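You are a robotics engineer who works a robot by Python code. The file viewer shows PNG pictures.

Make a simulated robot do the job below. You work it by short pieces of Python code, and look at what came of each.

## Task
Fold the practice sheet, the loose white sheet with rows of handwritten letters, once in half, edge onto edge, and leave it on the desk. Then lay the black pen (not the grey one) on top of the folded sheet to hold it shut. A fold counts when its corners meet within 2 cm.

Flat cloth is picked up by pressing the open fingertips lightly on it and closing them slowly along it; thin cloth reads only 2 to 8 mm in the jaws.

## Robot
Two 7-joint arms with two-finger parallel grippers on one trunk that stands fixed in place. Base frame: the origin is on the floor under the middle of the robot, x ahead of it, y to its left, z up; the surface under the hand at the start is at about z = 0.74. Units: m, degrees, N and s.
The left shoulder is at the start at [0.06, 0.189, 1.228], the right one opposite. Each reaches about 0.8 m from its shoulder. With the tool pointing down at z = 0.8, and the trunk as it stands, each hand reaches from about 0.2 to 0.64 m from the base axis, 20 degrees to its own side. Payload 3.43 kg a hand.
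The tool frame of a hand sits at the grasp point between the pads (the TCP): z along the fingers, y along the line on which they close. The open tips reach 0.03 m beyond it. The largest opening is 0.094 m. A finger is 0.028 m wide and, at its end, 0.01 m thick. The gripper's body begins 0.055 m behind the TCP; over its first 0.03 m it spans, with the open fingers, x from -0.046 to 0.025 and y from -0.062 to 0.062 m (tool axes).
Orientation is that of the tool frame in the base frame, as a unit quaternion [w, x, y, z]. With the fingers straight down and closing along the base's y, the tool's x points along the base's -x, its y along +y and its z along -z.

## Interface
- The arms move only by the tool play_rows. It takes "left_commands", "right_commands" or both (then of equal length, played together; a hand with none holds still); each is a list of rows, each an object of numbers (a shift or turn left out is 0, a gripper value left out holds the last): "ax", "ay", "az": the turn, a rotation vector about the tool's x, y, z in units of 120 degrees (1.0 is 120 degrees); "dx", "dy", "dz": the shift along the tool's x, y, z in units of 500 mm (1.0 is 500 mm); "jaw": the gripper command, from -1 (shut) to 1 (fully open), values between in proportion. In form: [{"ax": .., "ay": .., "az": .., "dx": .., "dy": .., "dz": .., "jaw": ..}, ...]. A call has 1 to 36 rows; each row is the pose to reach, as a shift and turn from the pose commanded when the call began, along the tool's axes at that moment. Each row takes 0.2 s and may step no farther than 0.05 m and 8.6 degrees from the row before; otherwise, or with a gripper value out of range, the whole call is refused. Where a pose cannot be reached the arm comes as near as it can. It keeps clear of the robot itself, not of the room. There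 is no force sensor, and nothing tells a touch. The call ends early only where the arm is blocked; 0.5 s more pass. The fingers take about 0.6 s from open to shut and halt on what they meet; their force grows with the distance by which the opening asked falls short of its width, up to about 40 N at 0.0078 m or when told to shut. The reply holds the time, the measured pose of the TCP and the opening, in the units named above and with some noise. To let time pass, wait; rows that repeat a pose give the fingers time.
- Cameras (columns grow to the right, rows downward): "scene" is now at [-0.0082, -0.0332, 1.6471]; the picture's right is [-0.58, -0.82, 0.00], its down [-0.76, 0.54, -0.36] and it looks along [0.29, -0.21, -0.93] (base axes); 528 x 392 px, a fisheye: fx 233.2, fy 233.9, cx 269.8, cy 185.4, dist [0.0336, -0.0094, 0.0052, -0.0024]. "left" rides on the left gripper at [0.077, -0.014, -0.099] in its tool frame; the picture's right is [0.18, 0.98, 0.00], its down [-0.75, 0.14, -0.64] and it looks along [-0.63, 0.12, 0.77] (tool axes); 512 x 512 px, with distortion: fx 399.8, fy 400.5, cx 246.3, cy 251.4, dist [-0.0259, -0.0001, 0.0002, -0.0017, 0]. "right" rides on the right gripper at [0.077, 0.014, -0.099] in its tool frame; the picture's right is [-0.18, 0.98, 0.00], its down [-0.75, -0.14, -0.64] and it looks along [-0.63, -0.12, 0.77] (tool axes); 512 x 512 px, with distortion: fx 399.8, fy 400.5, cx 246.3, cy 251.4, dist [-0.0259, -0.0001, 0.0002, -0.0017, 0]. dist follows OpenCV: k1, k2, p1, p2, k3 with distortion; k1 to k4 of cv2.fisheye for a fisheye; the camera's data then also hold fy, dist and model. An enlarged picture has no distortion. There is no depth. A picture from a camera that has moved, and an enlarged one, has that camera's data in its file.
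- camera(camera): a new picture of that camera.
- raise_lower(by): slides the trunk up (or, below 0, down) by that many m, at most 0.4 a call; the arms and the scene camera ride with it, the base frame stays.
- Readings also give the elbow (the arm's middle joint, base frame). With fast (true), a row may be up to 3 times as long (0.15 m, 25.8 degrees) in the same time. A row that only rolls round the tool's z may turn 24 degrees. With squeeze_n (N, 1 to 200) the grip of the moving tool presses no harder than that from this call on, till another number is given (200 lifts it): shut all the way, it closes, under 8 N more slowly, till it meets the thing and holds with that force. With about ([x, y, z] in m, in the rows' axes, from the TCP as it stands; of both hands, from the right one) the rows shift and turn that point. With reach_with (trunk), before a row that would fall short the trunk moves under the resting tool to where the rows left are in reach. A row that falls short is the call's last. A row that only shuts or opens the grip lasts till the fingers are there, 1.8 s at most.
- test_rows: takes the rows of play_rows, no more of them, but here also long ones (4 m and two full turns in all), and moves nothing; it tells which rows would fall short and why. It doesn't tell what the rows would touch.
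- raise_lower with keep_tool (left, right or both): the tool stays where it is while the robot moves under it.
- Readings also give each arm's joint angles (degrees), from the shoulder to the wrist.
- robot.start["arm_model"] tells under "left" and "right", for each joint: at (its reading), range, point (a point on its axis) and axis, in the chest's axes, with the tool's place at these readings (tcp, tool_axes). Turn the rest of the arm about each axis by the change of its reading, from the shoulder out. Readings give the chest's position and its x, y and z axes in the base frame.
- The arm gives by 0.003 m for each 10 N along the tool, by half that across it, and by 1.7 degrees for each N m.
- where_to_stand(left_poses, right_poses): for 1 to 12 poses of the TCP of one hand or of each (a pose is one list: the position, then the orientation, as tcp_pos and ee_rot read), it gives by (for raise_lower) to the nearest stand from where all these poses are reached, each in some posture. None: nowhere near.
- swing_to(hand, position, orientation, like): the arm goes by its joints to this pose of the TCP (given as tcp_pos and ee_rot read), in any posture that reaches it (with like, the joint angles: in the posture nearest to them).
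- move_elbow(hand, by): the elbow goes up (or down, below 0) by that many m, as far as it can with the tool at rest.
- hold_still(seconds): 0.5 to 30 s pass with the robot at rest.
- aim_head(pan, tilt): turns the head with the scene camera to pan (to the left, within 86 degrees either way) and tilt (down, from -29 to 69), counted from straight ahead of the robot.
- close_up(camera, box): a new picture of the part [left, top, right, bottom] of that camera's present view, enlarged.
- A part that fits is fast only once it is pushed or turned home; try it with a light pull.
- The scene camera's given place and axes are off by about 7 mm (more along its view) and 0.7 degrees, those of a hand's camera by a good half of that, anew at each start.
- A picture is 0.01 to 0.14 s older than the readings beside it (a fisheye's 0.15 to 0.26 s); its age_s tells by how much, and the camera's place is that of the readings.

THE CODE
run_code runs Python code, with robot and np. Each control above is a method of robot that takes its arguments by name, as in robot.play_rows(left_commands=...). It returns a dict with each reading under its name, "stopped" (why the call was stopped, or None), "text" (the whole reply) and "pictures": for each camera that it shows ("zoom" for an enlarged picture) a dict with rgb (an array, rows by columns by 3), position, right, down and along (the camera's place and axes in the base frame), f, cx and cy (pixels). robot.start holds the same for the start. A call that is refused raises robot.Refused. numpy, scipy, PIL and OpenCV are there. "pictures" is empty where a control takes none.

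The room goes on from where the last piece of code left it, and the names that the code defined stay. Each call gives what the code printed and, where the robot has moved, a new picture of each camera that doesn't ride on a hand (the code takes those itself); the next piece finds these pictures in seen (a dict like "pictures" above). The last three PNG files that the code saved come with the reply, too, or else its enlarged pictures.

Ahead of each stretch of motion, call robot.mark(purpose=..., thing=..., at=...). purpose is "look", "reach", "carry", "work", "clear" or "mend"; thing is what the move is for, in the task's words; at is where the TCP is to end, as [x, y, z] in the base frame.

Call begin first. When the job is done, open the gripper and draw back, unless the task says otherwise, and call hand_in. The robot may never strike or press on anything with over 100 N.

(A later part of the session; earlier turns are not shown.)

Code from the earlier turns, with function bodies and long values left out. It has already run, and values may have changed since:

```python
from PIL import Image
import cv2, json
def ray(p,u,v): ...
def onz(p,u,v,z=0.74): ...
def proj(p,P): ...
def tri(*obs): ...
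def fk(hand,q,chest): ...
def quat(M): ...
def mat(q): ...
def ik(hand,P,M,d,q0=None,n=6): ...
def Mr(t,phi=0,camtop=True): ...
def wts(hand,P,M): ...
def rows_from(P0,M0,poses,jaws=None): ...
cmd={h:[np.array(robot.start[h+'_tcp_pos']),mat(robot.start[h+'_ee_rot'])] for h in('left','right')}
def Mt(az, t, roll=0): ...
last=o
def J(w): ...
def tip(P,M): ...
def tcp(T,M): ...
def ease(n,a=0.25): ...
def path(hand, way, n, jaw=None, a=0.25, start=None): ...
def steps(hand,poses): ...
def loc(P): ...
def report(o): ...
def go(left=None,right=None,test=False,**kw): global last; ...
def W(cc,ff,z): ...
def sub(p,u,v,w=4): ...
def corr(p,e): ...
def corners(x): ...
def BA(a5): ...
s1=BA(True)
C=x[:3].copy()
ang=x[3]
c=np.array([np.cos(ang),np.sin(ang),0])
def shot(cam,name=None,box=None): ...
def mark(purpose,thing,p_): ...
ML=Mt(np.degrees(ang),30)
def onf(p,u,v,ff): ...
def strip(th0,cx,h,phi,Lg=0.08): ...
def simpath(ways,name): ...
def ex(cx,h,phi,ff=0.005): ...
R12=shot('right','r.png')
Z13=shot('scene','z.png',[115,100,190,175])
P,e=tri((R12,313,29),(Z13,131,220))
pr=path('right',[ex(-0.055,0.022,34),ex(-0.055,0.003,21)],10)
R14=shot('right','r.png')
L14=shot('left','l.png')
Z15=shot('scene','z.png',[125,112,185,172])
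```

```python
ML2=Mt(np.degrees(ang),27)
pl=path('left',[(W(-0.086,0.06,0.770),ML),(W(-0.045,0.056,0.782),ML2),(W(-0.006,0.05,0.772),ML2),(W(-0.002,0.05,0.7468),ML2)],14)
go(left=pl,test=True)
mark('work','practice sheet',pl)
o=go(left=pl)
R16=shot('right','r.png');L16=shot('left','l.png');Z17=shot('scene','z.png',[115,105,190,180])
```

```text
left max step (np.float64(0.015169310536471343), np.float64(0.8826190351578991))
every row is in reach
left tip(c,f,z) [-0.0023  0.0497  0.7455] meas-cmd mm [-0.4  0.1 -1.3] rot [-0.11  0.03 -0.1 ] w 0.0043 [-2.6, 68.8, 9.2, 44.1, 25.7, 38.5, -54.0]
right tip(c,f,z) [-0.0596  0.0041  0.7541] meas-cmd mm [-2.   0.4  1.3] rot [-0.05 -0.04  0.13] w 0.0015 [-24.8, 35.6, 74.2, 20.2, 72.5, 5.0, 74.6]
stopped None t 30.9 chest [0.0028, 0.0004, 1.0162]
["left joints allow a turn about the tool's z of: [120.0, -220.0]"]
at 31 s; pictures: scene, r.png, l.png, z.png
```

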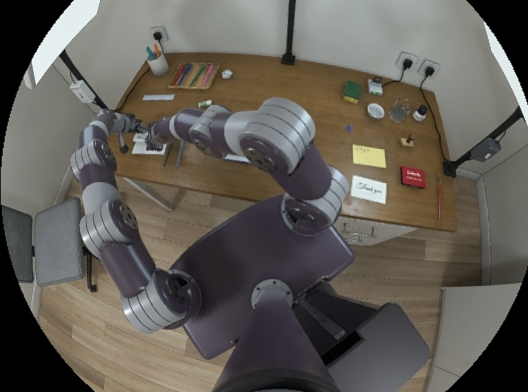

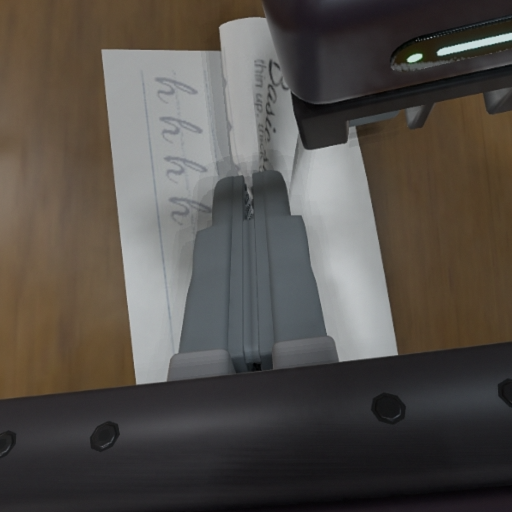

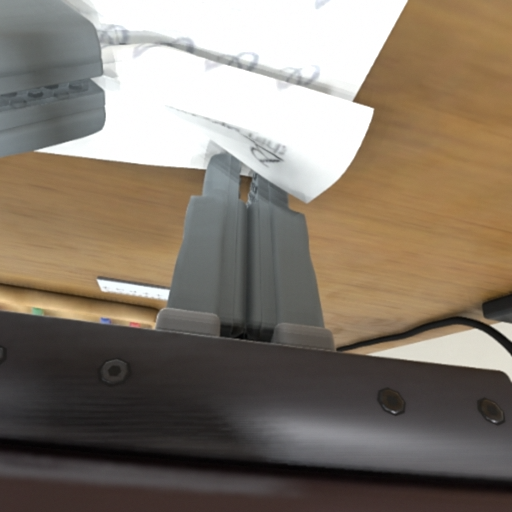

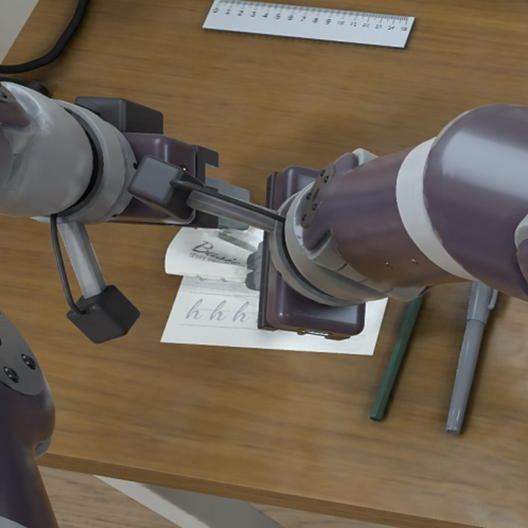

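```python
L17=shot('left','l.png',[180,110,320,250]);R17=shot('right','r.png',[280,70,400,190]);Z18=shot('scene','z.png',[135,120,165,150])
print('BL',loc(onz(R16,102,49,C[2])),loc(onz(Z17,161,342,C[2])),'BR',loc(onz(Z17,373,355,C[2])))
print('left edge',loc(onz(L16,408,1,C[2])),loc(onz(L16,355,99,C[2])))
print('ruler',loc(onz(L16,97,278,0.745)),loc(s1.x[9:12]), loc(onz(L14,107,293,0.745)))
```

```text
BL [-0.1072  0.072   0.7438] [-0.1087  0.0719  0.7438] BR [-0.1083 -0.0756  0.7438]
left edge [-0.079   0.0744  0.7438] [-0.0485  0.0749  0.7438]
ruler [ 0.1577 -0.0336  0.745 ] [ 0.1556 -0.0323  0.745 ] [ 0.1547 -0.0321  0.745 ]
at 31 s; pictures: l.png, r.png, z.png
```

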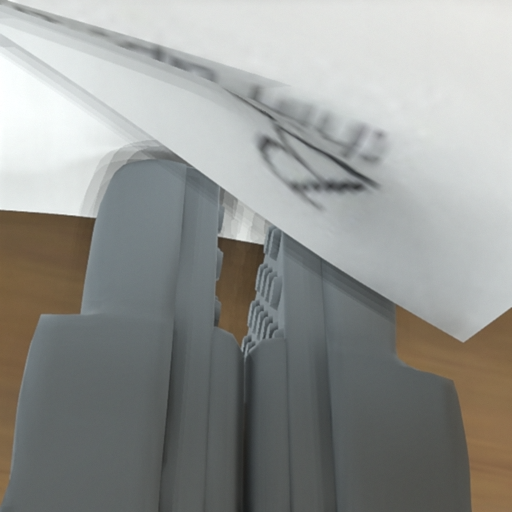

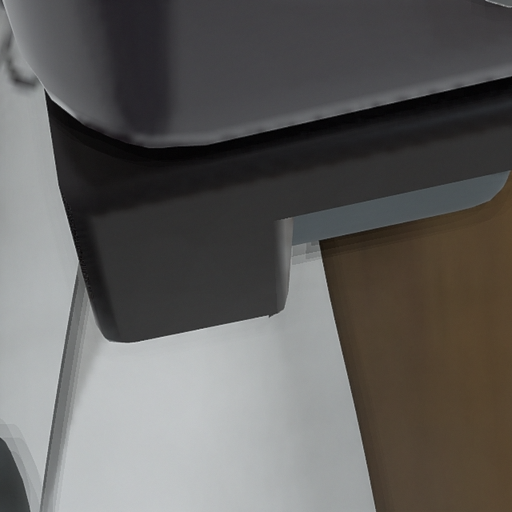

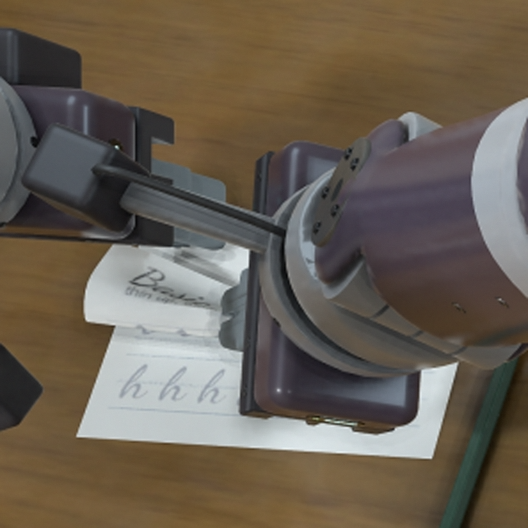

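```python
pl=path('left',[(W(-0.002,0.05,0.7443),ML2)],2)
mark('work','practice sheet',pl)
o=go(left=pl)
L18=shot('left','l.png',[180,110,320,250]);L19=shot('left','l2.png')
print('ruler',loc(onz(L19,*sub(L19,97,278),0.745)),sub(L19,97,278),sub(L16,97,278))
```

```text
left tip(c,f,z) [-0.0023  0.0497  0.7454] meas-cmd mm [-0.4  0.2  1.1] rot [-0.25 -0.04 -0.11] w 0.0043 [-2.6, 68.9, 9.2, 43.9, 25.9, 38.4, -54.1]
right tip(c,f,z) [-0.0596  0.004   0.754 ] meas-cmd mm [-2.   0.4  1.3] rot [-0.15  0.05  0.22] w 0.0015 [-24.8, 35.8, 74.1, 20.1, 72.5, 5.1, 74.6]
stopped None t 31.6 chest [0.0022, 0.0003, 1.0162]
["left joints allow a turn about the tool's z of: [120.0, -220.0]"]
ruler [ 0.1612 -0.0348  0.745 ] (95.97172546386719, 278.04522705078125) (96.34353637695312, 278.4737548828125)
at 32 s; pictures: scene, l.png, l2.png
```

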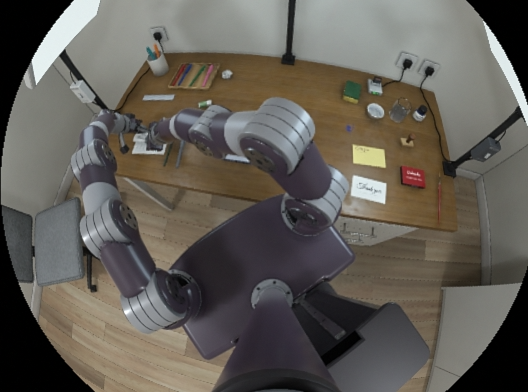

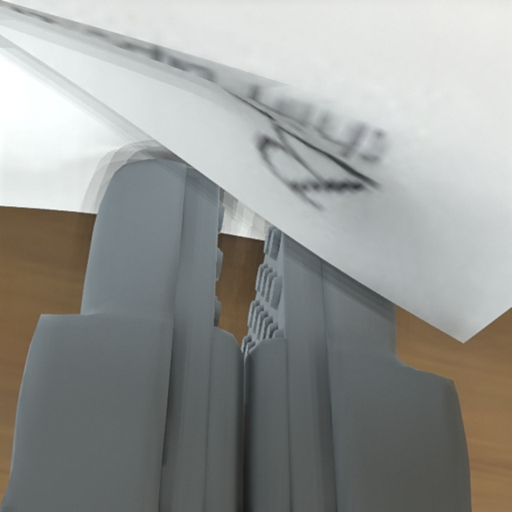

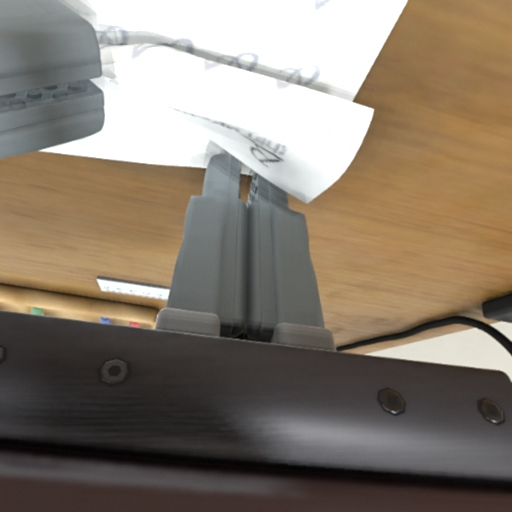

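```python
pr=path('right',[(W(-0.059,0.003,0.763),Mr(45,21)),(W(-0.066,-0.02,0.795),Mr(45,20)),(W(-0.066,-0.075,0.825),Mr(42,15))],12)
jj=[J(w_) for w_ in [0.005,0.009,0.014,0.02,0.026,0.032,0.036,0.04,0.04,0.04,0.04,0.04]]
pr=(pr[0],jj)
print([loc(tip(*p_)).round(3).tolist() for p_ in pr[0]])
go(right=pr,test=True)
mark('clear','practice sheet',pr)
o=go(right=pr)
R20=shot('right','r.png');L20=shot('left','l.png');Z20=shot('scene','z.png',[120,110,185,175])
```

```text
[[-0.058, 0.005, 0.755], [-0.059, 0.004, 0.761], [-0.06, -0.0, 0.77], [-0.063, -0.007, 0.781], [-0.065, -0.016, 0.791], [-0.067, -0.024, 0.799], [-0.068, -0.034, 0.806], [-0.068, -0.044, 0.813], [-0.067, -0.056, 0.818], [-0.067, -0.066, 0.822], [-0.066, -0.073, 0.824], [-0.066, -0.075, 0.825]]
right max step (np.float64(0.013055176685597613), np.float64(1.1700896852838378))
every row is in reach
left tip(c,f,z) [-0.0023  0.0499  0.7454] meas-cmd mm [-0.3  0.2  1.1] rot [-0.14 -0.08 -0.09] w 0.0043 [-2.6, 69.1, 9.1, 43.8, 25.8, 38.5, -54.0]
right tip(c,f,z) [-0.0667 -0.0759  0.8259] meas-cmd mm [-1.2 -0.2  0.9] rot [-0.14 -0.33  0.09] w 0.0404 [-19.5, 6.1, 79.0, 47.5, 69.3, 11.4, 77.7]
stopped None t 35.0 chest [0.0013, -0.0003, 1.0168]
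["right joints allow a turn about the tool's z of: [160.0, -280.0]"]
at 35 s; pictures: scene, r.png, l.png, z.png
```

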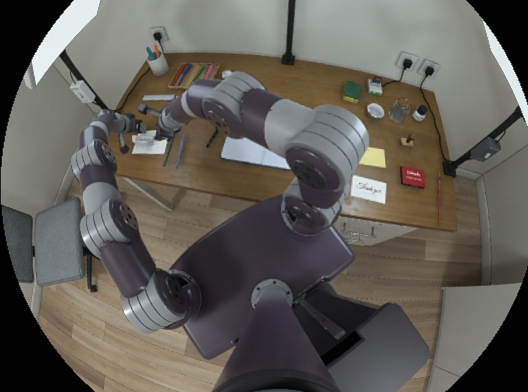

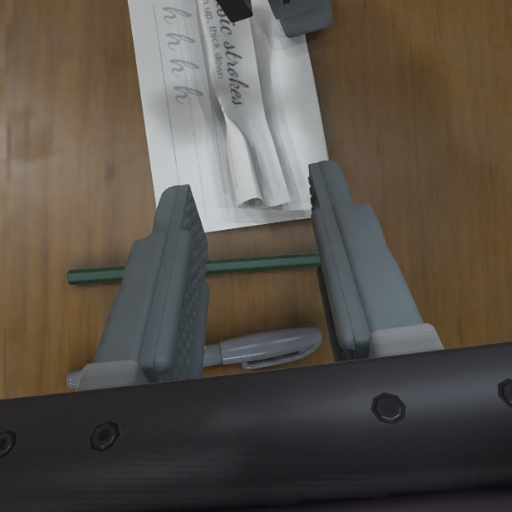

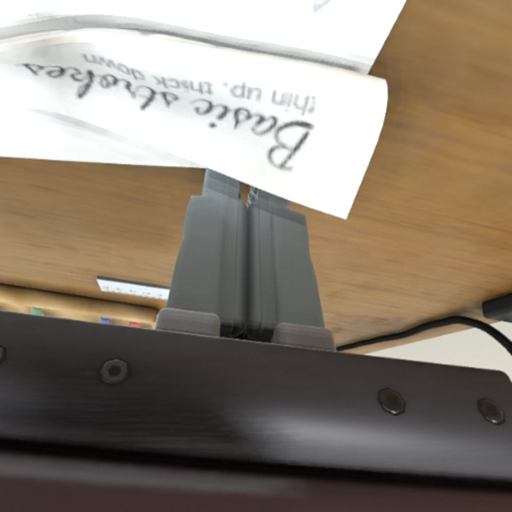

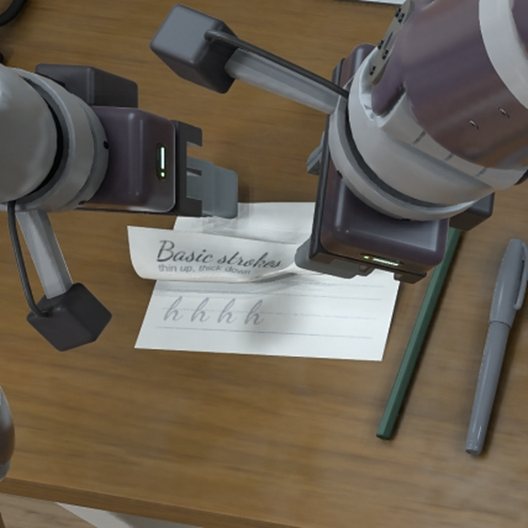

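```python
R21=shot('right','r.png',[120,0,360,240]);R22=shot('right','r2.png',[195,120,315,240]);Z21=shot('scene','z.png',[132,126,168,162])
```

```text
at 35 s; pictures: r.png, r2.png, z.png
```

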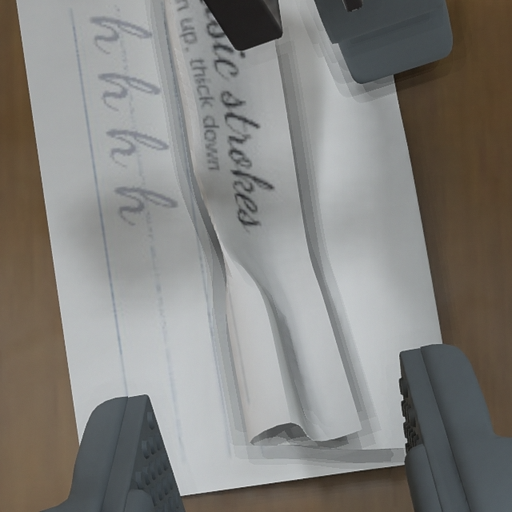

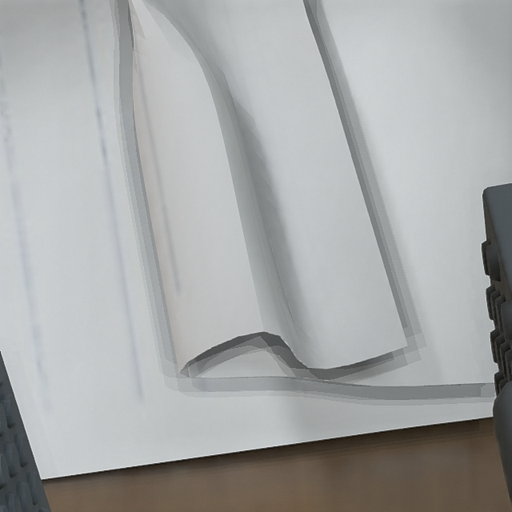

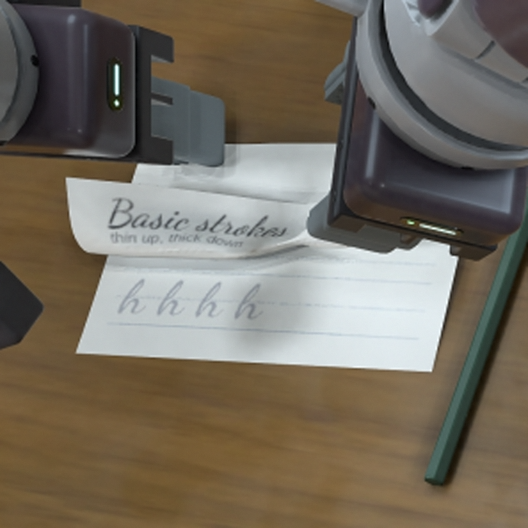

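```python
P,e=tri((L20,347,219),(Z21,66,177));print('TL',loc(P),e)
for uv in [(66,177),(69,220),(78,245),(90,253),(105,255),(138,165)]: print(uv,onf(Z21,*uv,0.073))
for uv in [(347,219),(368,165),(383,120),(387,85),(380,76),(368,73)]: print(uv,onf(L20,*uv,0.073))
print('cam',loc(R22['position']))
for uv in [(408,346),(350,364),(310,368),(285,345),(265,333),(220,345),(180,373),(300,378),(380,386),(490,384),(100,472),(480,420)]: print(uv,onf(R22,*uv,-0.0745))
print('crease',loc(onz(R21,397,90,0.745)),loc(onz(R21,441,340,0.745)),loc(onz(Z21,228,144,0.745)),loc(onz(Z21,333,144,0.745)))
print('near',loc(onz(R21,17,0,C[2])),loc(onz(R21,78,440,C[2])),loc(onz(Z21,76,353,C[2])),loc(onz(Z21,433,371,C[2])))
# letters on the tail
for a_,b_ in [((22,65),(287,230)),((272,165),(118,200)),((311,126),(110,225))]:
    P,e=tri((L20,*a_),(Z21,*b_));print(loc(P),e)
P,e=tri((R21,250,230),(Z21,287,232));print('s end',loc(P),e)
L21=shot('left','l.png',[0,0,260,260]);L22=shot('left','l2.png',[180,0,420,240])
```

```text
TL [-0.0509  0.0699  0.7846] [np.float64(0.0015319080880110858), np.float64(0.0015319080880108217)]
(66, 177) [-0.0479  0.073   0.7787]
(69, 220) [-0.0622  0.073   0.7696]
(78, 245) [-0.0682  0.073   0.7607]
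(90, 253) [-0.0672  0.073   0.7533]
(105, 255) [-0.063   0.073   0.7454]
(138, 165) [-0.0184  0.073   0.7454]
(347, 219) [-0.046   0.073   0.7829]
(368, 165) [-0.059   0.073   0.7752]
(383, 120) [-0.0673  0.073   0.7687]
(387, 85) [-0.0702  0.073   0.7611]
(380, 76) [-0.0674  0.073   0.7555]
(368, 73) [-0.0616  0.073   0.7483]
cam [-0.0925 -0.101   0.974 ]
(408, 346) [-0.0475 -0.0745  0.8146]
(350, 364) [-0.0517 -0.0745  0.8074]
(310, 368) [-0.0559 -0.0745  0.8077]
(285, 345) [-0.0612 -0.0745  0.8225]
(265, 333) [-0.0643 -0.0745  0.8296]
(220, 345) [-0.0678 -0.0745  0.8261]
(180, 373) [-0.0698 -0.0745  0.8133]
(300, 378) [-0.0558 -0.0745  0.8019]
(380, 386) [-0.0443 -0.0745  0.7896]
(490, 384) [-0.0287 -0.0745  0.7811]
(100, 472) [-0.0721 -0.0745  0.7362]
(480, 420) [-0.0192 -0.0745  0.7456]
crease [-0.0033  0.0354  0.745 ] [-0.001  -0.0395  0.745 ] [-0.005   0.0382  0.745 ] [-0.0019 -0.0066  0.745 ]
near [-0.1082  0.0671  0.7438] [-0.1063 -0.0572  0.7438] [-0.1087  0.0715  0.7438] [-0.1066 -0.0764  0.7438]
[-0.0553 -0.0104  0.7608] [np.float64(1.4959593430646213e-05), np.float64(1.4959593430752294e-05)]
[-0.0557  0.0505  0.777 ] [np.float64(0.00042412656142947245), np.float64(0.0004241265614294355)]
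[-0.0616  0.0578  0.7681] [np.float64(0.0008782142608359508), np.float64(0.0008782142608359769)]
s end [-0.0544 -0.0086  0.7579] [np.float64(5.896848829636631e-05), np.float64(5.8968488296371357e-05)]
at 35 s; pictures: l.png, l2.png
```

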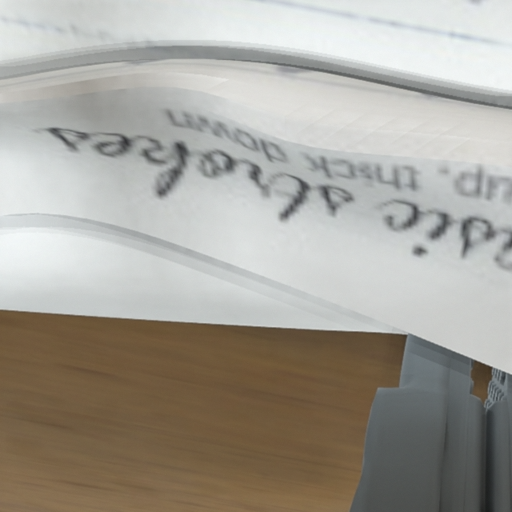

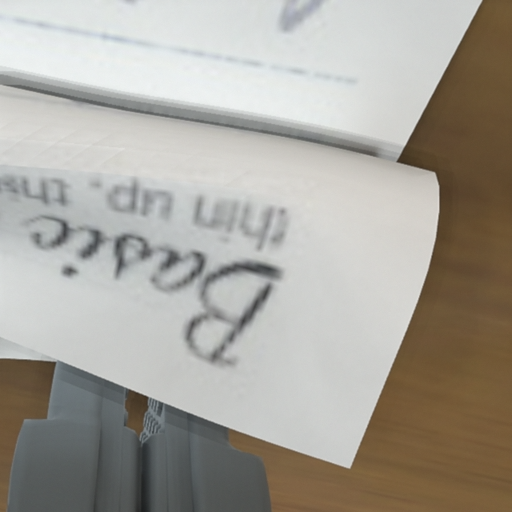

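```python
def dpoly(q,poly):
    poly=np.array(poly,float);best=1e9
    for a_,b_ in zip(poly,poly[1:]):
        t=np.clip((q-a_)@(b_-a_)/((b_-a_)@(b_-a_)),0,1);best=min(best,np.linalg.norm(a_+t*(b_-a_)-q))
    return best
def match(p,uv,p2,poly,zs=np.arange(0.742,0.81,0.0003)):
    r_=[(dpoly(proj(p2,onz(p,*uv,z_)),poly),z_) for z_ in zs];e,z_=min(r_);return loc(onz(p,*uv,z_)),round(e,1)
polyL=[(512,372),(408,333),(250,270),(130,228),(50,213),(0,214)]
polyZ=[(66,177),(130,182),(200,190),(260,203),(305,208)]
for uv in [(277,45),(290,120),(298,180),(305,230),(318,280),(332,330),(358,432)]:
    print(uv,match(R21,uv,L21,polyL),match(R21,uv,Z21,polyZ))
polyA=[(0,78),(80,62),(180,57),(300,68),(400,90),(512,107)]
for uv in [(165,20),(178,110),(197,190),(215,240),(225,275),(232,350)]:
    print('apex',uv,match(R21,uv,L21,polyA))
for z_ in (0.76,0.77,0.78): print('TR',loc(onz(R22,408,346,z_)),loc(onz(R22,180,373,z_)))
L23=shot('left','l.png',[0,0,170,170])
im=cv2.resize(R21['rgb'],None,fx=2,fy=2,interpolation=cv2.INTER_CUBIC).astype(float)
Image.fromarray(np.clip((im-110)*2.5,0,255).astype(np.uint8)).save('r.png')
```

```text
(277, 45) (array([-0.0436,  0.0326,  0.772 ]), np.float64(0.4)) (array([-0.0425,  0.0356,  0.7675]), np.float64(0.1))
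(290, 120) (array([-0.0415,  0.0161,  0.7663]), np.float64(0.3)) (array([-0.0397,  0.0202,  0.7591]), np.float64(0.1))
(298, 180) (array([-0.0407,  0.0018,  0.7627]), np.float64(0.2)) (array([-0.0382,  0.0067,  0.7525]), np.float64(0.1))
(305, 230) (array([-0.0402, -0.011 ,  0.7609]), np.float64(0.5)) (array([-0.0377, -0.0066,  0.7504]), np.float64(0.0))
(318, 280) (array([-0.0381, -0.024 ,  0.7588]), np.float64(16.0)) (array([-0.0401, -0.0269,  0.7669]), np.float64(28.6))
(332, 330) (array([-0.033 , -0.0343,  0.7468]), np.float64(75.0)) (array([-0.0434, -0.0459,  0.7864]), np.float64(55.7))
(358, 432) (array([-0.0283, -0.063 ,  0.742 ]), np.float64(235.7)) (array([-0.0471, -0.0741,  0.8098]), np.float64(100.9))
apex (165, 20) (array([-0.0701,  0.0465,  0.763 ]), np.float64(38.4))
apex (178, 110) (array([-0.0693,  0.0246,  0.7588]), np.float64(0.2))
apex (197, 190) (array([-0.0673,  0.002 ,  0.7603]), np.float64(0.5))
apex (215, 240) (array([-0.0645, -0.0125,  0.7621]), np.float64(14.0))
apex (225, 275) (array([-0.062 , -0.0187,  0.7537]), np.float64(63.2))
apex (232, 350) (array([-0.0612, -0.036 ,  0.742 ]), np.float64(208.6))
TR [-0.032  -0.0654  0.76  ] [-0.0623 -0.0657  0.76  ]
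TR [-0.0349 -0.0671  0.77  ] [-0.0637 -0.0674  0.77  ]
TR [-0.0377 -0.0688  0.78  ] [-0.0652 -0.069   0.78  ]
at 35 s; pictures: l.png, r.png
```

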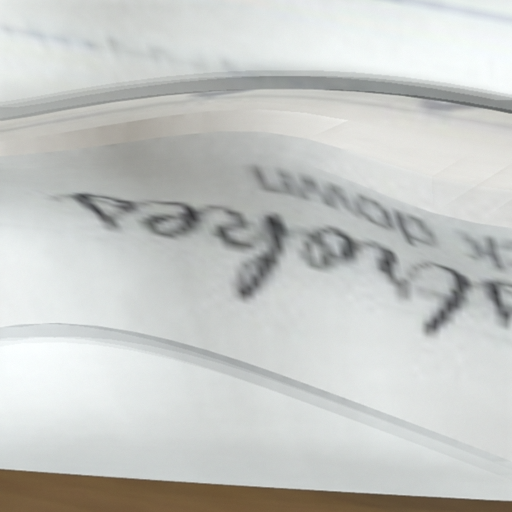

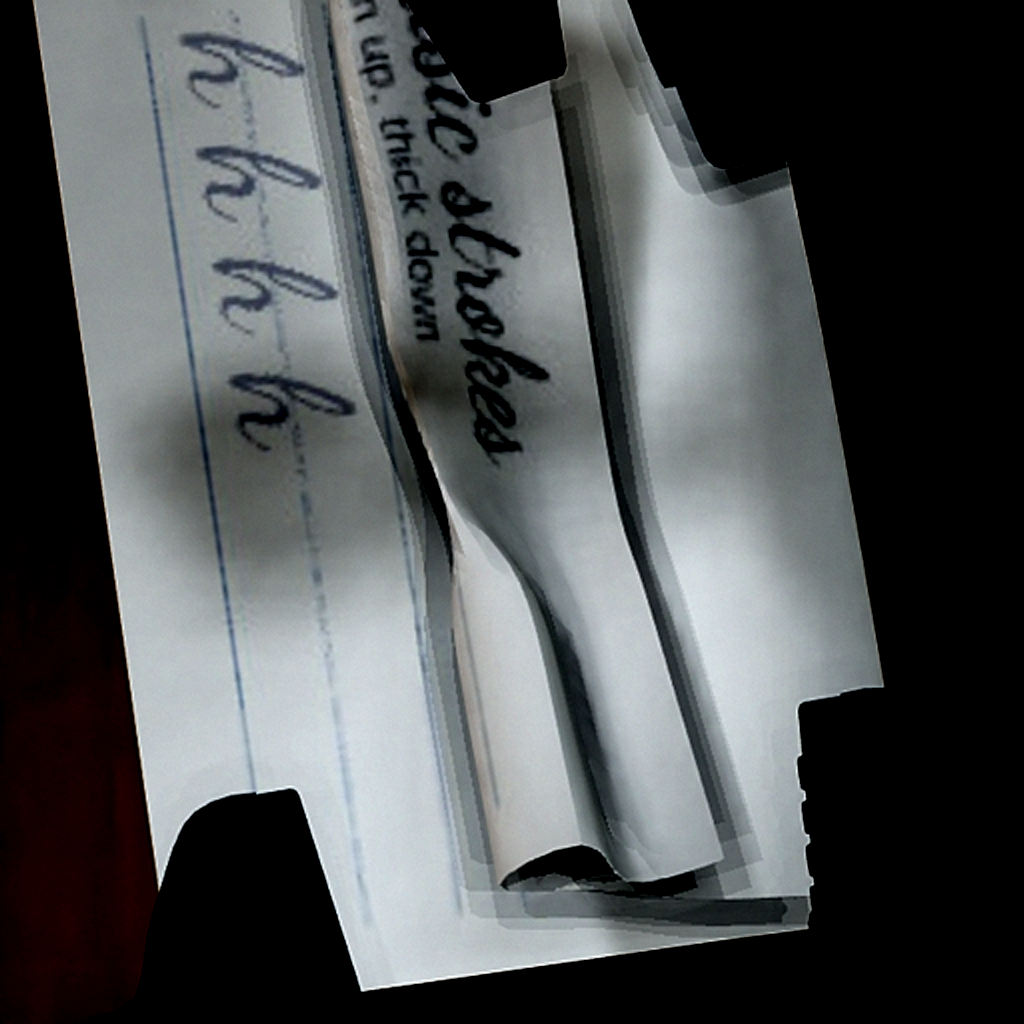

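```python
FS=-0.004
pr=path('right',[(W(-0.02,-0.025,0.795),Mr(45,-12)),(W(-0.014,FS,0.7575),Mr(45,-22))],11)
pr=(pr[0],[J(w_) for w_ in [0.037,0.03,0.022,0.014,0.007,0.002,0,0,0,0,0]])
go(right=pr,test=True)
def boxpts(P,M):
    pts=[[x_,y_,z_] for x_ in np.linspace(-0.025,0.025,4) for y_ in np.linspace(-0.062,0.062,9) for z_ in (-0.055,-0.07,-0.085)]
    pts+=[[x_,y_,z_] for x_ in(-0.014,0.014) for y_ in(-0.018,0,0.018) for z_ in np.linspace(-0.055,0.03,9)]
    pts+=[[0.04*np.cos(a_),0.04*np.sin(a_),z_] for a_ in np.linspace(0,6.28,16) for z_ in np.linspace(-0.22,-0.09,8)]
    pts+=[[x_,y_,z_] for x_ in(0.07,0.085,0.105) for y_ in(-0.03,0,0.03) for z_ in(-0.095,-0.115,-0.135)]
    return np.array(pts)@M.T+P
from scipy.spatial.distance import cdist
def clear(pr_,pl_=None):
    return [round(float(cdist(boxpts(*p_),boxpts(*(cmd['left'] if pl_ is None else pl_))).min()),3) for p_ in pr_[0]]
print(clear(pr), clear(([ex(-0.055,0.003,21)],)))
p2=path('right',[(W(-0.032,FS,0.7575),Mr(45,-22)),(W(-0.048,FS,0.765),Mr(45,-20)),(W(-0.066,FS,0.763),Mr(45,-10)),(W(-0.082,FS,0.7545),Mr(45,0)),(W(-0.1,FS,0.7535),Mr(45,5))],14,start=pr[0][-1])
print(clear(p2))
```

```text
right max step (np.float64(0.0174139875362029), np.float64(4.682308257586842))
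every row is in reach
[0.052, 0.046, 0.038, 0.029, 0.021, 0.013, 0.014, 0.016, 0.023, 0.028, 0.026] [0.004]
[0.026, 0.026, 0.025, 0.016, 0.01, 0.01, 0.015, 0.014, 0.016, 0.019, 0.019, 0.023, 0.028, 0.028]
at 35 s; pictures: scene
```

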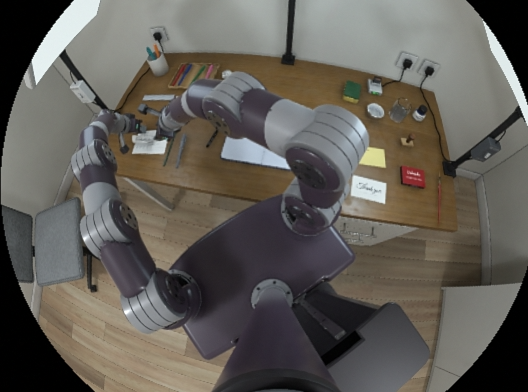

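```python
pr=path('right',[(W(-0.019,-0.034,0.793),Mr(45,-12)),(W(-0.014,FS,0.7575),Mr(45,-22))],11)
pr=(pr[0],[J(w_) for w_ in [0.037,0.03,0.022,0.014,0.007,0.002,0,0,0,0,0]])
print(clear(pr))
mark('mend','practice sheet',pr)
o=go(right=pr)
R24=shot('right','r.png');L24=shot('left','l.png');Z24=shot('scene','z.png',[130,120,175,165])
```

```text
[0.052, 0.047, 0.04, 0.034, 0.026, 0.02, 0.02, 0.023, 0.026, 0.029, 0.026]
left tip(c,f,z) [-0.0023  0.0499  0.7454] meas-cmd mm [-0.3  0.2  1.1] rot [-0.14 -0.08 -0.09] w 0.0043 [-2.6, 68.8, 9.2, 44.0, 25.8, 38.4, -54.1]
right tip(c,f,z) [-0.0134 -0.0036  0.7587] meas-cmd mm [ 0.8 -0.1  1.2] rot [ 0.03  0.04 -0.04] w 0.0 [-8.6, 66.7, 29.1, 26.4, 61.2, 50.2, 108.3]
stopped None t 37.5 chest [0.003, -0.0003, 1.0167]
["right joints allow a turn about the tool's z of: [70.0, -290.0]"]
at 38 s; pictures: scene, r.png, l.png, z.png
```

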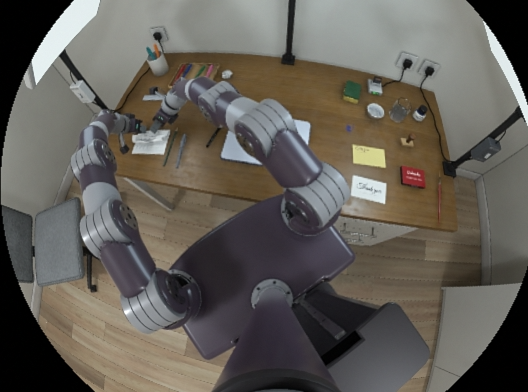

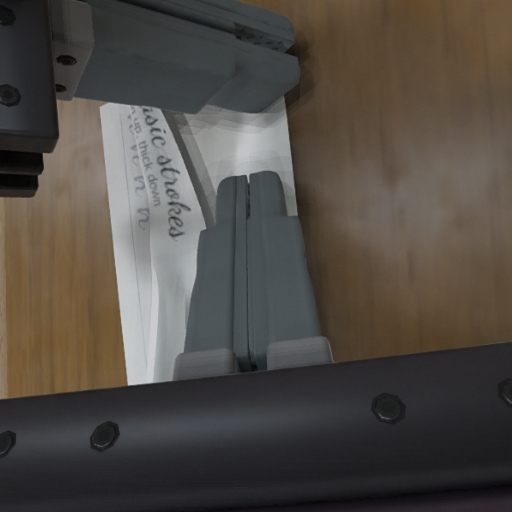

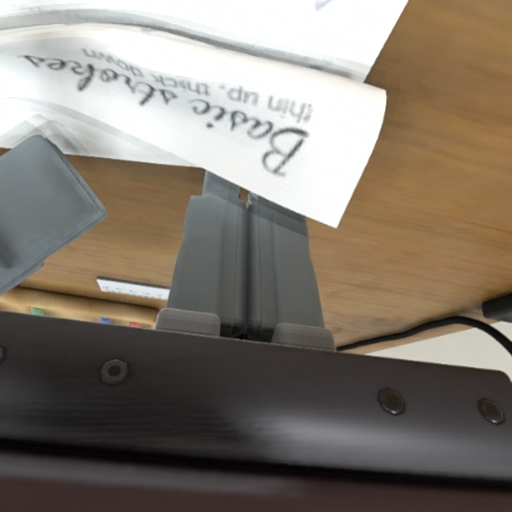

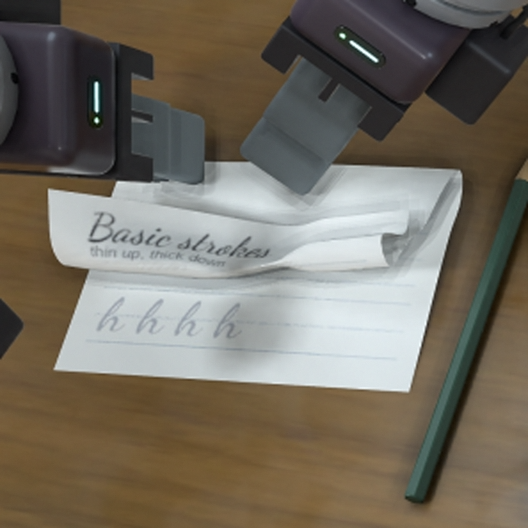

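```python
polyZ=[(49,189),(130,200),(200,211),(260,224),(290,226),(330,217),(408,210)]
polyL=[(337,227),(240,188),(160,150),(80,116),(40,103),(0,97)]
for uv in [(163,112),(180,150),(195,190),(206,225)]:
    print(uv,match(R24,uv,Z24,polyZ),match(R24,uv,L24,polyL))
for uv in [(408,210),(408,232),(383,234),(381,250),(388,266),(410,258),(440,200),(460,170),(460,195)]: print(uv,onf(Z24,*uv,-0.074))
R25=shot('right','r.png',[110,90,310,290]);Z25=shot('scene','z.png',[150,130,172,152])
```

```text
(163, 112) (array([-0.0431,  0.038 ,  0.7693]), np.float64(0.4)) (array([-0.0405,  0.0359,  0.7726]), np.float64(0.6))
(180, 150) (array([-0.0414,  0.023 ,  0.7633]), np.float64(0.3)) (array([-0.0389,  0.0215,  0.7666]), np.float64(0.6))
(195, 190) (array([-0.0405,  0.007 ,  0.7573]), np.float64(0.3)) (array([-0.0378,  0.0057,  0.7612]), np.float64(0.5))
(206, 225) (array([-0.0398, -0.0077,  0.7534]), np.float64(0.2)) (array([-0.0372, -0.0085,  0.7573]), np.float64(0.2))
(408, 210) [-0.0444 -0.074   0.7777]
(408, 232) [-0.0519 -0.074   0.7735]
(383, 234) [-0.0631 -0.074   0.7886]
(381, 250) [-0.0693 -0.074   0.7869]
(388, 266) [-0.072  -0.074   0.7797]
(410, 258) [-0.0601 -0.074   0.7673]
(440, 200) [-0.0264 -0.074   0.7588]
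(460, 170) [-0.0061 -0.074   0.7512]
(460, 195) [-0.0151 -0.074   0.7462]
at 38 s; pictures: r.png, z.png
```

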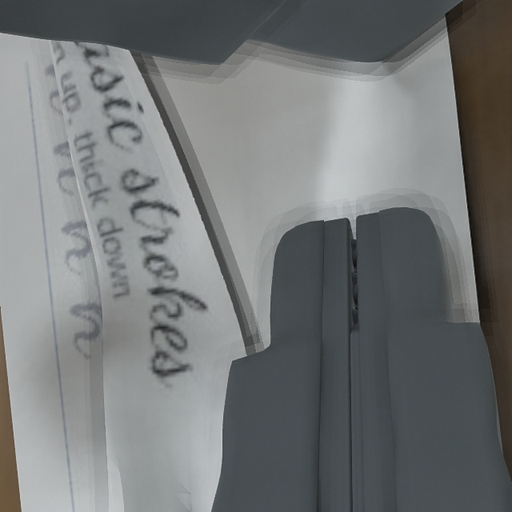

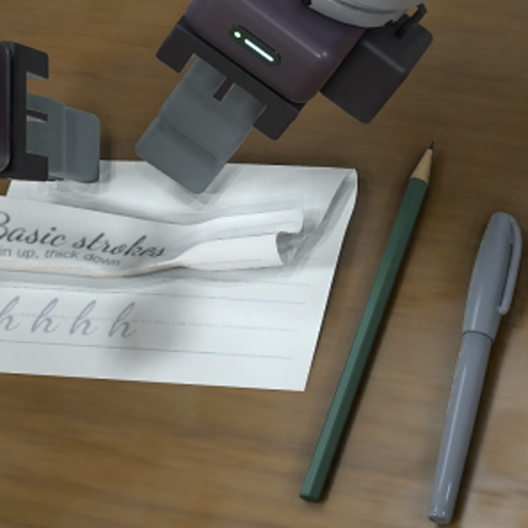

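```python
FS=0.003
pr=path('right',[(W(-0.021,FS,0.753),Mr(45,-12)),(W(-0.033,FS,0.753),Mr(45,-12)),(W(-0.047,FS-0.002,0.760),Mr(45,-14))],10,a=0.15)
print([loc(tip(*p_)).round(4).tolist() for p_ in pr[0]])
print(clear(pr));go(right=pr,test=True)
mark('mend','practice sheet',pr)
o=go(right=pr)
R26=shot('right','r.png');L26=shot('left','l.png');Z26=shot('scene','z.png',[130,120,175,165])
```

```text
[[-0.014, -0.004, 0.757], [-0.0146, -0.0033, 0.7556], [-0.0159, -0.002, 0.7544], [-0.0175, -0.0003, 0.7536], [-0.0196, 0.0017, 0.7531], [-0.0226, 0.0035, 0.753], [-0.0311, 0.0032, 0.753], [-0.0383, 0.0025, 0.7542], [-0.0449, 0.0015, 0.7583], [-0.047, 0.001, 0.76]]
[0.026, 0.025, 0.024, 0.023, 0.021, 0.02, 0.019, 0.018, 0.014, 0.012]
right max step (np.float64(0.00856006709238585), np.float64(2.0086071950172224))
every row is in reach
left tip(c,f,z) [-0.0023  0.0498  0.7454] meas-cmd mm [-0.3  0.2  1.1] rot [-0.25 -0.04 -0.11] w 0.0043 [-2.6, 68.9, 9.2, 43.9, 25.8, 38.4, -54.1]
right tip(c,f,z) [-0.0466  0.0017  0.7605] meas-cmd mm [0.6 0.3 0.4] rot [ 0.01 -0.34 -0.06] w 0.0 [-13.6, 52.6, 43.2, 32.2, 65.7, 38.2, 98.9]
stopped None t 40.0 chest [0.0029, -0.0002, 1.0167]
["right joints allow a turn about the tool's z of: [80.0, -280.0]"]
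at 40 s; pictures: scene, r.png, l.png, z.png
```

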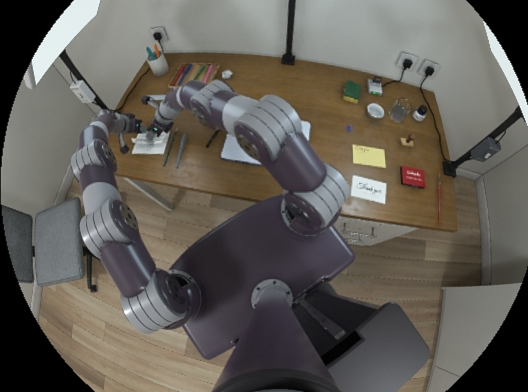

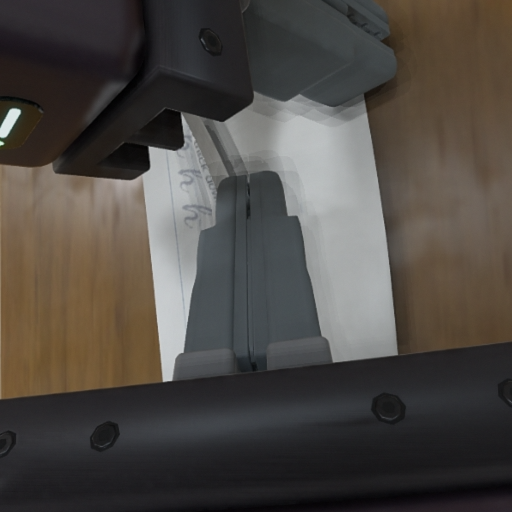

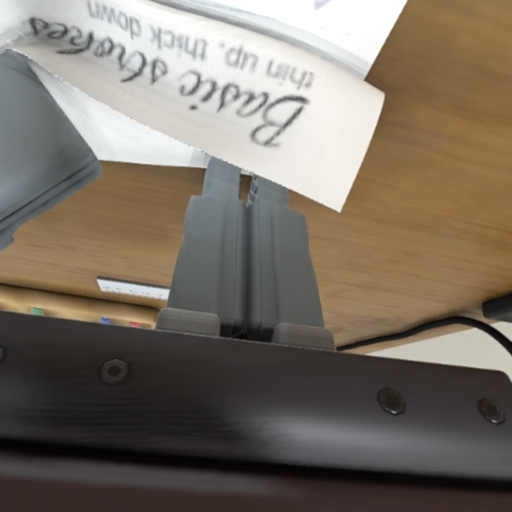

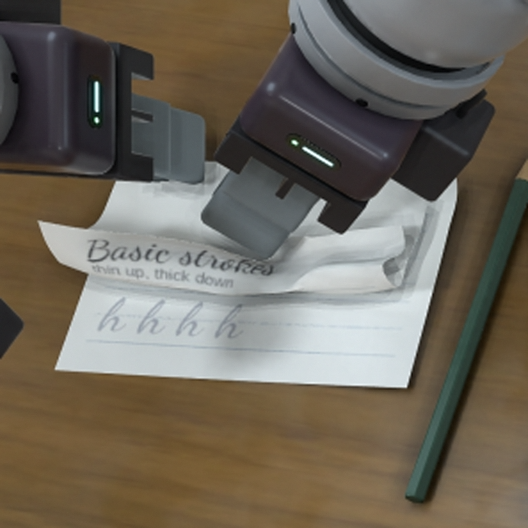

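```python
L27=shot('left','l.png',[0,0,130,130]);Z27=shot('scene','z.png',[140,132,168,160]);R27=shot('right','r.png',[160,100,290,230])
polyZ=[(38,220),(120,232),(200,246),(262,262)]
for uv in [(341,212),(250,170),(160,130),(90,92),(40,62),(15,48)]:
    o_,d_=ray(L26,*uv);r_=[(dpoly(proj(Z26,o_+t*d_),polyZ),t) for t in np.arange(0.05,0.2,0.0003)];e,t=min(r_);print(uv,loc(o_+t*d_),round(e,1))
for uv in [(38,220),(50,248),(65,262),(88,270)]: print(uv,onf(Z26,*uv,0.073))
```

```text
(341, 212) [-0.0681  0.0626  0.7945] 9.2
(250, 170) [-0.068   0.0443  0.7885] 0.1
(160, 130) [-0.0662  0.0258  0.7814] 0.0
(90, 92) [-0.0638  0.0098  0.7729] 0.0
(40, 62) [-0.0634 -0.0022  0.7669] 0.0
(15, 48) [-0.0635 -0.008   0.7643] 0.1
(38, 220) [-0.0597  0.073   0.778 ]
(50, 248) [-0.0658  0.073   0.7673]
(65, 262) [-0.0659  0.073   0.7575]
(88, 270) [-0.0613  0.073   0.7445]
at 40 s; pictures: l.png, z.png, r.png
```

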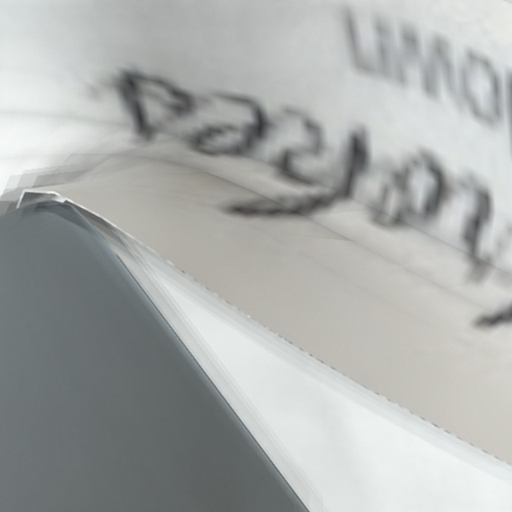

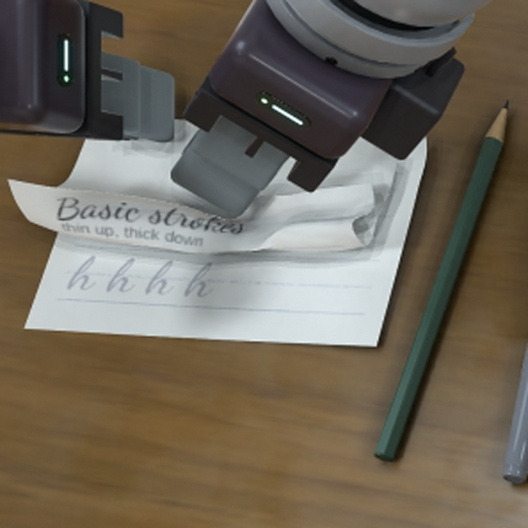

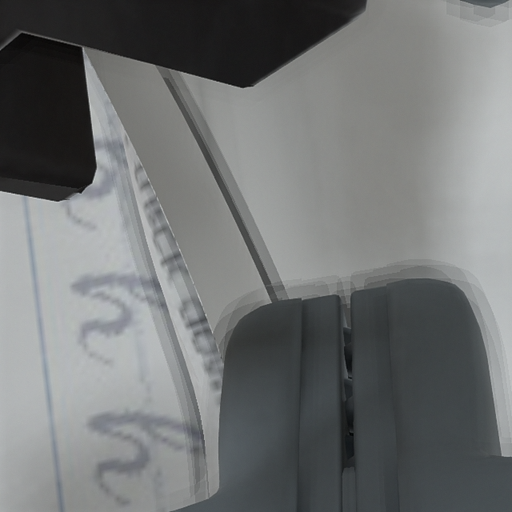

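```python
pV=[(60,150),(150,150),(230,172),(330,215),(420,265),(512,320)]
pE=[(70,200),(130,238),(250,312),(380,390),(512,465)]
for uv in [(160,68),(200,145),(240,220),(278,298)]: print('V',uv,match(R27,uv,L27,pV))
for uv in [(85,50),(130,150),(175,260),(205,340),(222,390)]: print('E',uv,match(R27,uv,L27,pE))
for uv in [(40,200),(10,215),(310,510)]: print('finger',uv,[loc(o_+d_*((cc_-(o_-C)@c)/(d_@c))) for (o_,d_) in [ray(L27,*uv)] for cc_ in(-0.057,)])
Pm=np.array(last['right_tcp_pos']);Mm=mat(last['right_ee_rot'])
for x_,y_ in[(-0.011,-0.01),(-0.011,0.01),(0.011,-0.01)]:
    Q=Pm+Mm@np.array([x_,y_,0.03]);print(loc(Q),proj(L27,Q),proj(R27,Q))
print(loc(L27['position']),loc(R27['position']))
```

```text
V (160, 68) (array([-0.0585,  0.0334,  0.7723]), np.float64(326.2))
V (200, 145) (array([-0.0575,  0.0272,  0.7675]), np.float64(210.6))
V (240, 220) (array([-0.0562,  0.0207,  0.763 ]), np.float64(98.7))
V (278, 298) (array([-0.0549,  0.0135,  0.7588]), np.float64(0.1))
E (85, 50) (array([-0.0606,  0.0317,  0.7828]), np.float64(267.8))
E (130, 150) (array([-0.0601,  0.0242,  0.7774]), np.float64(114.9))
E (175, 260) (array([-0.0592,  0.0149,  0.7726]), np.float64(1.0))
E (205, 340) (array([-0.0587,  0.0078,  0.7693]), np.float64(2.3))
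E (222, 390) (array([-0.0586,  0.0034,  0.7669]), np.float64(1.5))
finger (40, 200) [array([-0.057 , -0.0133,  0.7589])]
finger (10, 215) [array([-0.057 , -0.0145,  0.7605])]
finger (310, 510) [array([-0.057 ,  0.0071,  0.7778])]
[-0.0582 -0.0061  0.7553] [175.6748 164.1162] [286.4141 500.1243]
[-0.0388 -0.0061  0.7505] [273.8291 345.3381] [482.8517 470.5109]
[-0.0545  0.0094  0.7704] [389.7483 446.4617] [237.7609 311.0935]
[-0.1322  0.0368  0.8331] [ 0.0006 -0.0325  0.9008]
at 40 s; pictures: none, as the robot has not moved
```

```python
pr=path('right',[(W(-0.044,-0.011,0.772),Mr(45,-8)),(W(-0.051,-0.02,0.781),Mr(45,0))],6)
pr=(pr[0],[J(w_) for w_ in [0,0,0.004,0.012,0.022,0.026]])
print(clear(pr));go(right=pr,test=True)
mark('mend','practice sheet',pr)
o=go(right=pr)
R28=shot('right','r.png',[130,70,350,290]);L28=shot('left','l.png',[0,0,240,240]);Z28=shot('scene','z.png',[135,128,170,163])
```

```text
[0.013, 0.012, 0.01, 0.01, 0.012, 0.013]
right max step (np.float64(0.009320574505465633), np.float64(3.0000000000000075))
every row is in reach
left tip(c,f,z) [-0.0023  0.0498  0.7454] meas-cmd mm [-0.3  0.2  1.1] rot [-0.25 -0.04 -0.11] w 0.0043 [-2.6, 68.4, 9.1, 44.2, 25.7, 38.7, -53.9]
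right tip(c,f,z) [-0.0505 -0.0206  0.7829] meas-cmd mm [-0.  -0.8  1.9] rot [ 0.02 -0.1   0.16] w 0.0262 [-16.1, 33.5, 60.4, 36.5, 68.6, 25.9, 87.1]
stopped None t 41.6 chest [0.0035, 0.0005, 1.0118]
["right joints allow a turn about the tool's z of: [110.0, -280.0]"]
at 42 s; pictures: scene, r.png, l.png, z.png
```

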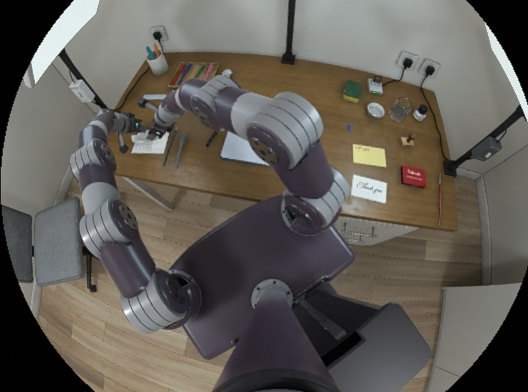

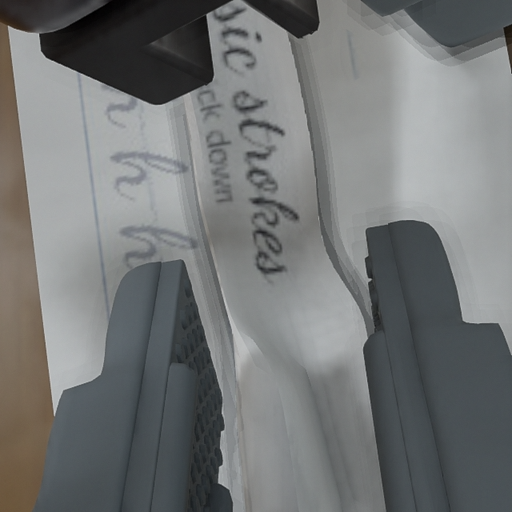

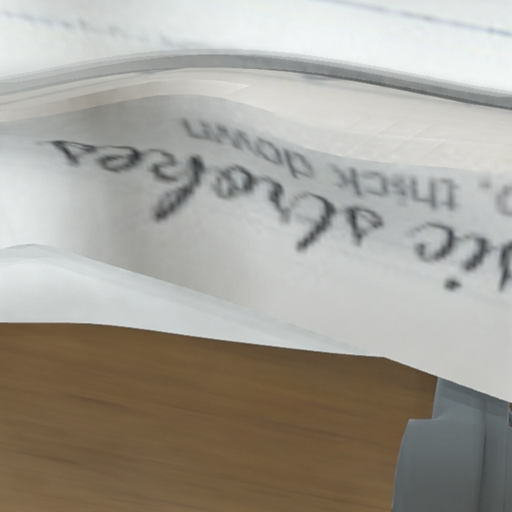

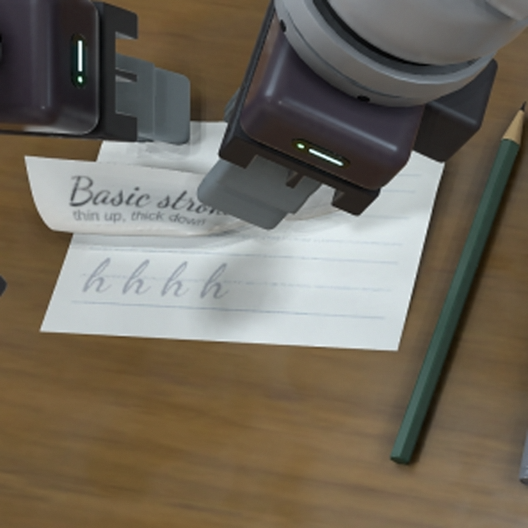

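```python
pE=[(512,402),(383,356),(260,316),(130,272),(35,244),(0,250)]
for uv in [(290,35),(305,100),(315,170),(319,220),(330,265),(350,300),(365,335)]: print('E',uv,match(R28,uv,L28,pE))
for a_,b_ in [((277,282),(50,143)),((296,222),(160,217)),((283,140),(300,248)),((230,203),(184,120))]:
    P,e=tri((R28,*a_),(L28,*b_));print(loc(P),np.round(e,4))
pA=[(0,95),(100,73),(200,68),(300,74),(400,92),(512,108)]
for uv in [(192,100),(200,200),(215,270),(230,330),(236,380)]: print('A',uv,match(R28,uv,L28,pA))
Pm=np.array(last['right_tcp_pos']);Mm=mat(last['right_ee_rot'])
for x_,y_ in[(0.011,-0.013),(0.011,0.013)]:
    Q=Pm+Mm@np.array([x_,y_,0.03]);print(loc(Q),proj(R28,Q))
```

```text
E (290, 35) (array([-0.0436,  0.0299,  0.7741]), np.float64(0.4))
E (305, 100) (array([-0.0426,  0.0187,  0.7714]), np.float64(0.3))
E (315, 170) (array([-0.0426,  0.0065,  0.769 ]), np.float64(0.4))
E (319, 220) (array([-0.0432, -0.0024,  0.7678]), np.float64(0.8))
E (330, 265) (array([-0.0424, -0.0104,  0.766 ]), np.float64(0.5))
E (350, 300) (array([-0.0397, -0.0168,  0.7633]), np.float64(0.2))
E (365, 335) (array([-0.0379, -0.0235,  0.7624]), np.float64(17.5))
[-0.0532 -0.0108  0.7597] [0.0006 0.0006]
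[-0.0476 -0.0001  0.7621] [0.0001 0.0001]
[-0.0477  0.0163  0.7627] [0.0006 0.0006]
[-0.0603  0.0056  0.76  ] [0.0008 0.0008]
A (192, 100) (array([-0.0656,  0.0307,  0.7546]), np.float64(0.3))
A (200, 200) (array([-0.0661,  0.0089,  0.7573]), np.float64(1.0))
A (215, 270) (array([-0.0641, -0.0067,  0.7618]), np.float64(0.7))
A (230, 330) (array([-0.063 , -0.0182,  0.76  ]), np.float64(66.5))
A (236, 380) (array([-0.0636, -0.0273,  0.7561]), np.float64(164.4))
[-0.0636 -0.0129  0.7907] [188.7842 261.5686]
[-0.0376 -0.0128  0.7907] [352.4381 234.3918]
at 42 s; pictures: none, as the robot has not moved
```

```python
Pl=np.array(last['left_tcp_pos']);Ml=mat(last['left_ee_rot'])
P,e=tri((R21,241,50),(R28,160,103),(R26,135,178));print(loc(P),np.round(e,4),Ml.T@(P-Pl))
P,e=tri((R21,281,38),(R28,212,85),(R26,149,170));print(loc(P),np.round(e,4),Ml.T@(P-Pl))
def boxpts(P,M,side=0):
    pts=[[x_,y_,z_] for x_ in np.linspace(-0.022,0.022,6) for y_ in np.linspace(-0.058,0.058,17) for z_ in (-0.055,-0.065,-0.075,-0.085)]
    pts+=[[x_*(1 if z_<0.01 else 0.82),y_*(1 if z_<0.01 else 0.6),z_] for x_ in(-0.014,0.014) for y_ in(-0.018,-0.009,0,0.009,0.018) for z_ in np.linspace(-0.055,0.03,18)]
    pts+=[[0.04*np.cos(a_),0.04*np.sin(a_),z_] for a_ in np.linspace(0,6.28,20) for z_ in np.linspace(-0.22,-0.095,12)]
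    pts+=[[x_,y_+side*0.014,z_] for x_ in(0.068,0.085,0.105) for y_ in(-0.017,0,0.017) for z_ in(-0.095,-0.115,-0.135)]
    pts+=[[x_,side*0.014,-0.125] for x_ in(0.05,0.06)]
    return np.array(pts)@M.T+P
def clear(pr_,pl_=None):
    return [round(float(cdist(boxpts(*p_,1),boxpts(*(cmd['left'] if pl_ is None else pl_),-1)).min()),3) for p_ in pr_[0]]
FG=0.001
g=ex(-0.053,0.0135,-15,FG)
pull=path('right',[ex(-0.064,0.022,8,FG),ex(-0.078,0.034,35,FG),ex(-0.0815,0.048,56,FG)],14,start=(tcp(*g),g[1]))
print(clear(([(tcp(*g),g[1])],)),clear(pull))
go(right=([(tcp(*g),g[1])]+pull[0],[None]*15),test=True)
print([round(float(boxpts(*p_,1)[:,2].min()),3) for p_ in pull[0]])
```

```text
[-0.0608  0.0024  0.8142] [0.0014 0.0003 0.0012] [ 0.0206 -0.0477 -0.0578]
[-0.0533  0.0016  0.8184] [0.0015 0.0007 0.0011] [ 0.012  -0.0485 -0.0581]
[0.01] [0.01, 0.01, 0.01, 0.008, 0.006, 0.003, 0.007, 0.012, 0.017, 0.021, 0.022, 0.02, 0.019, 0.018]
right max step (np.float64(0.028322714448019856), np.float64(14.999999999999998))
every row is in reach
[0.753, 0.755, 0.757, 0.761, 0.762, 0.764, 0.766, 0.767, 0.77, 0.773, 0.776, 0.774, 0.772, 0.772]
at 42 s; pictures: scene
```

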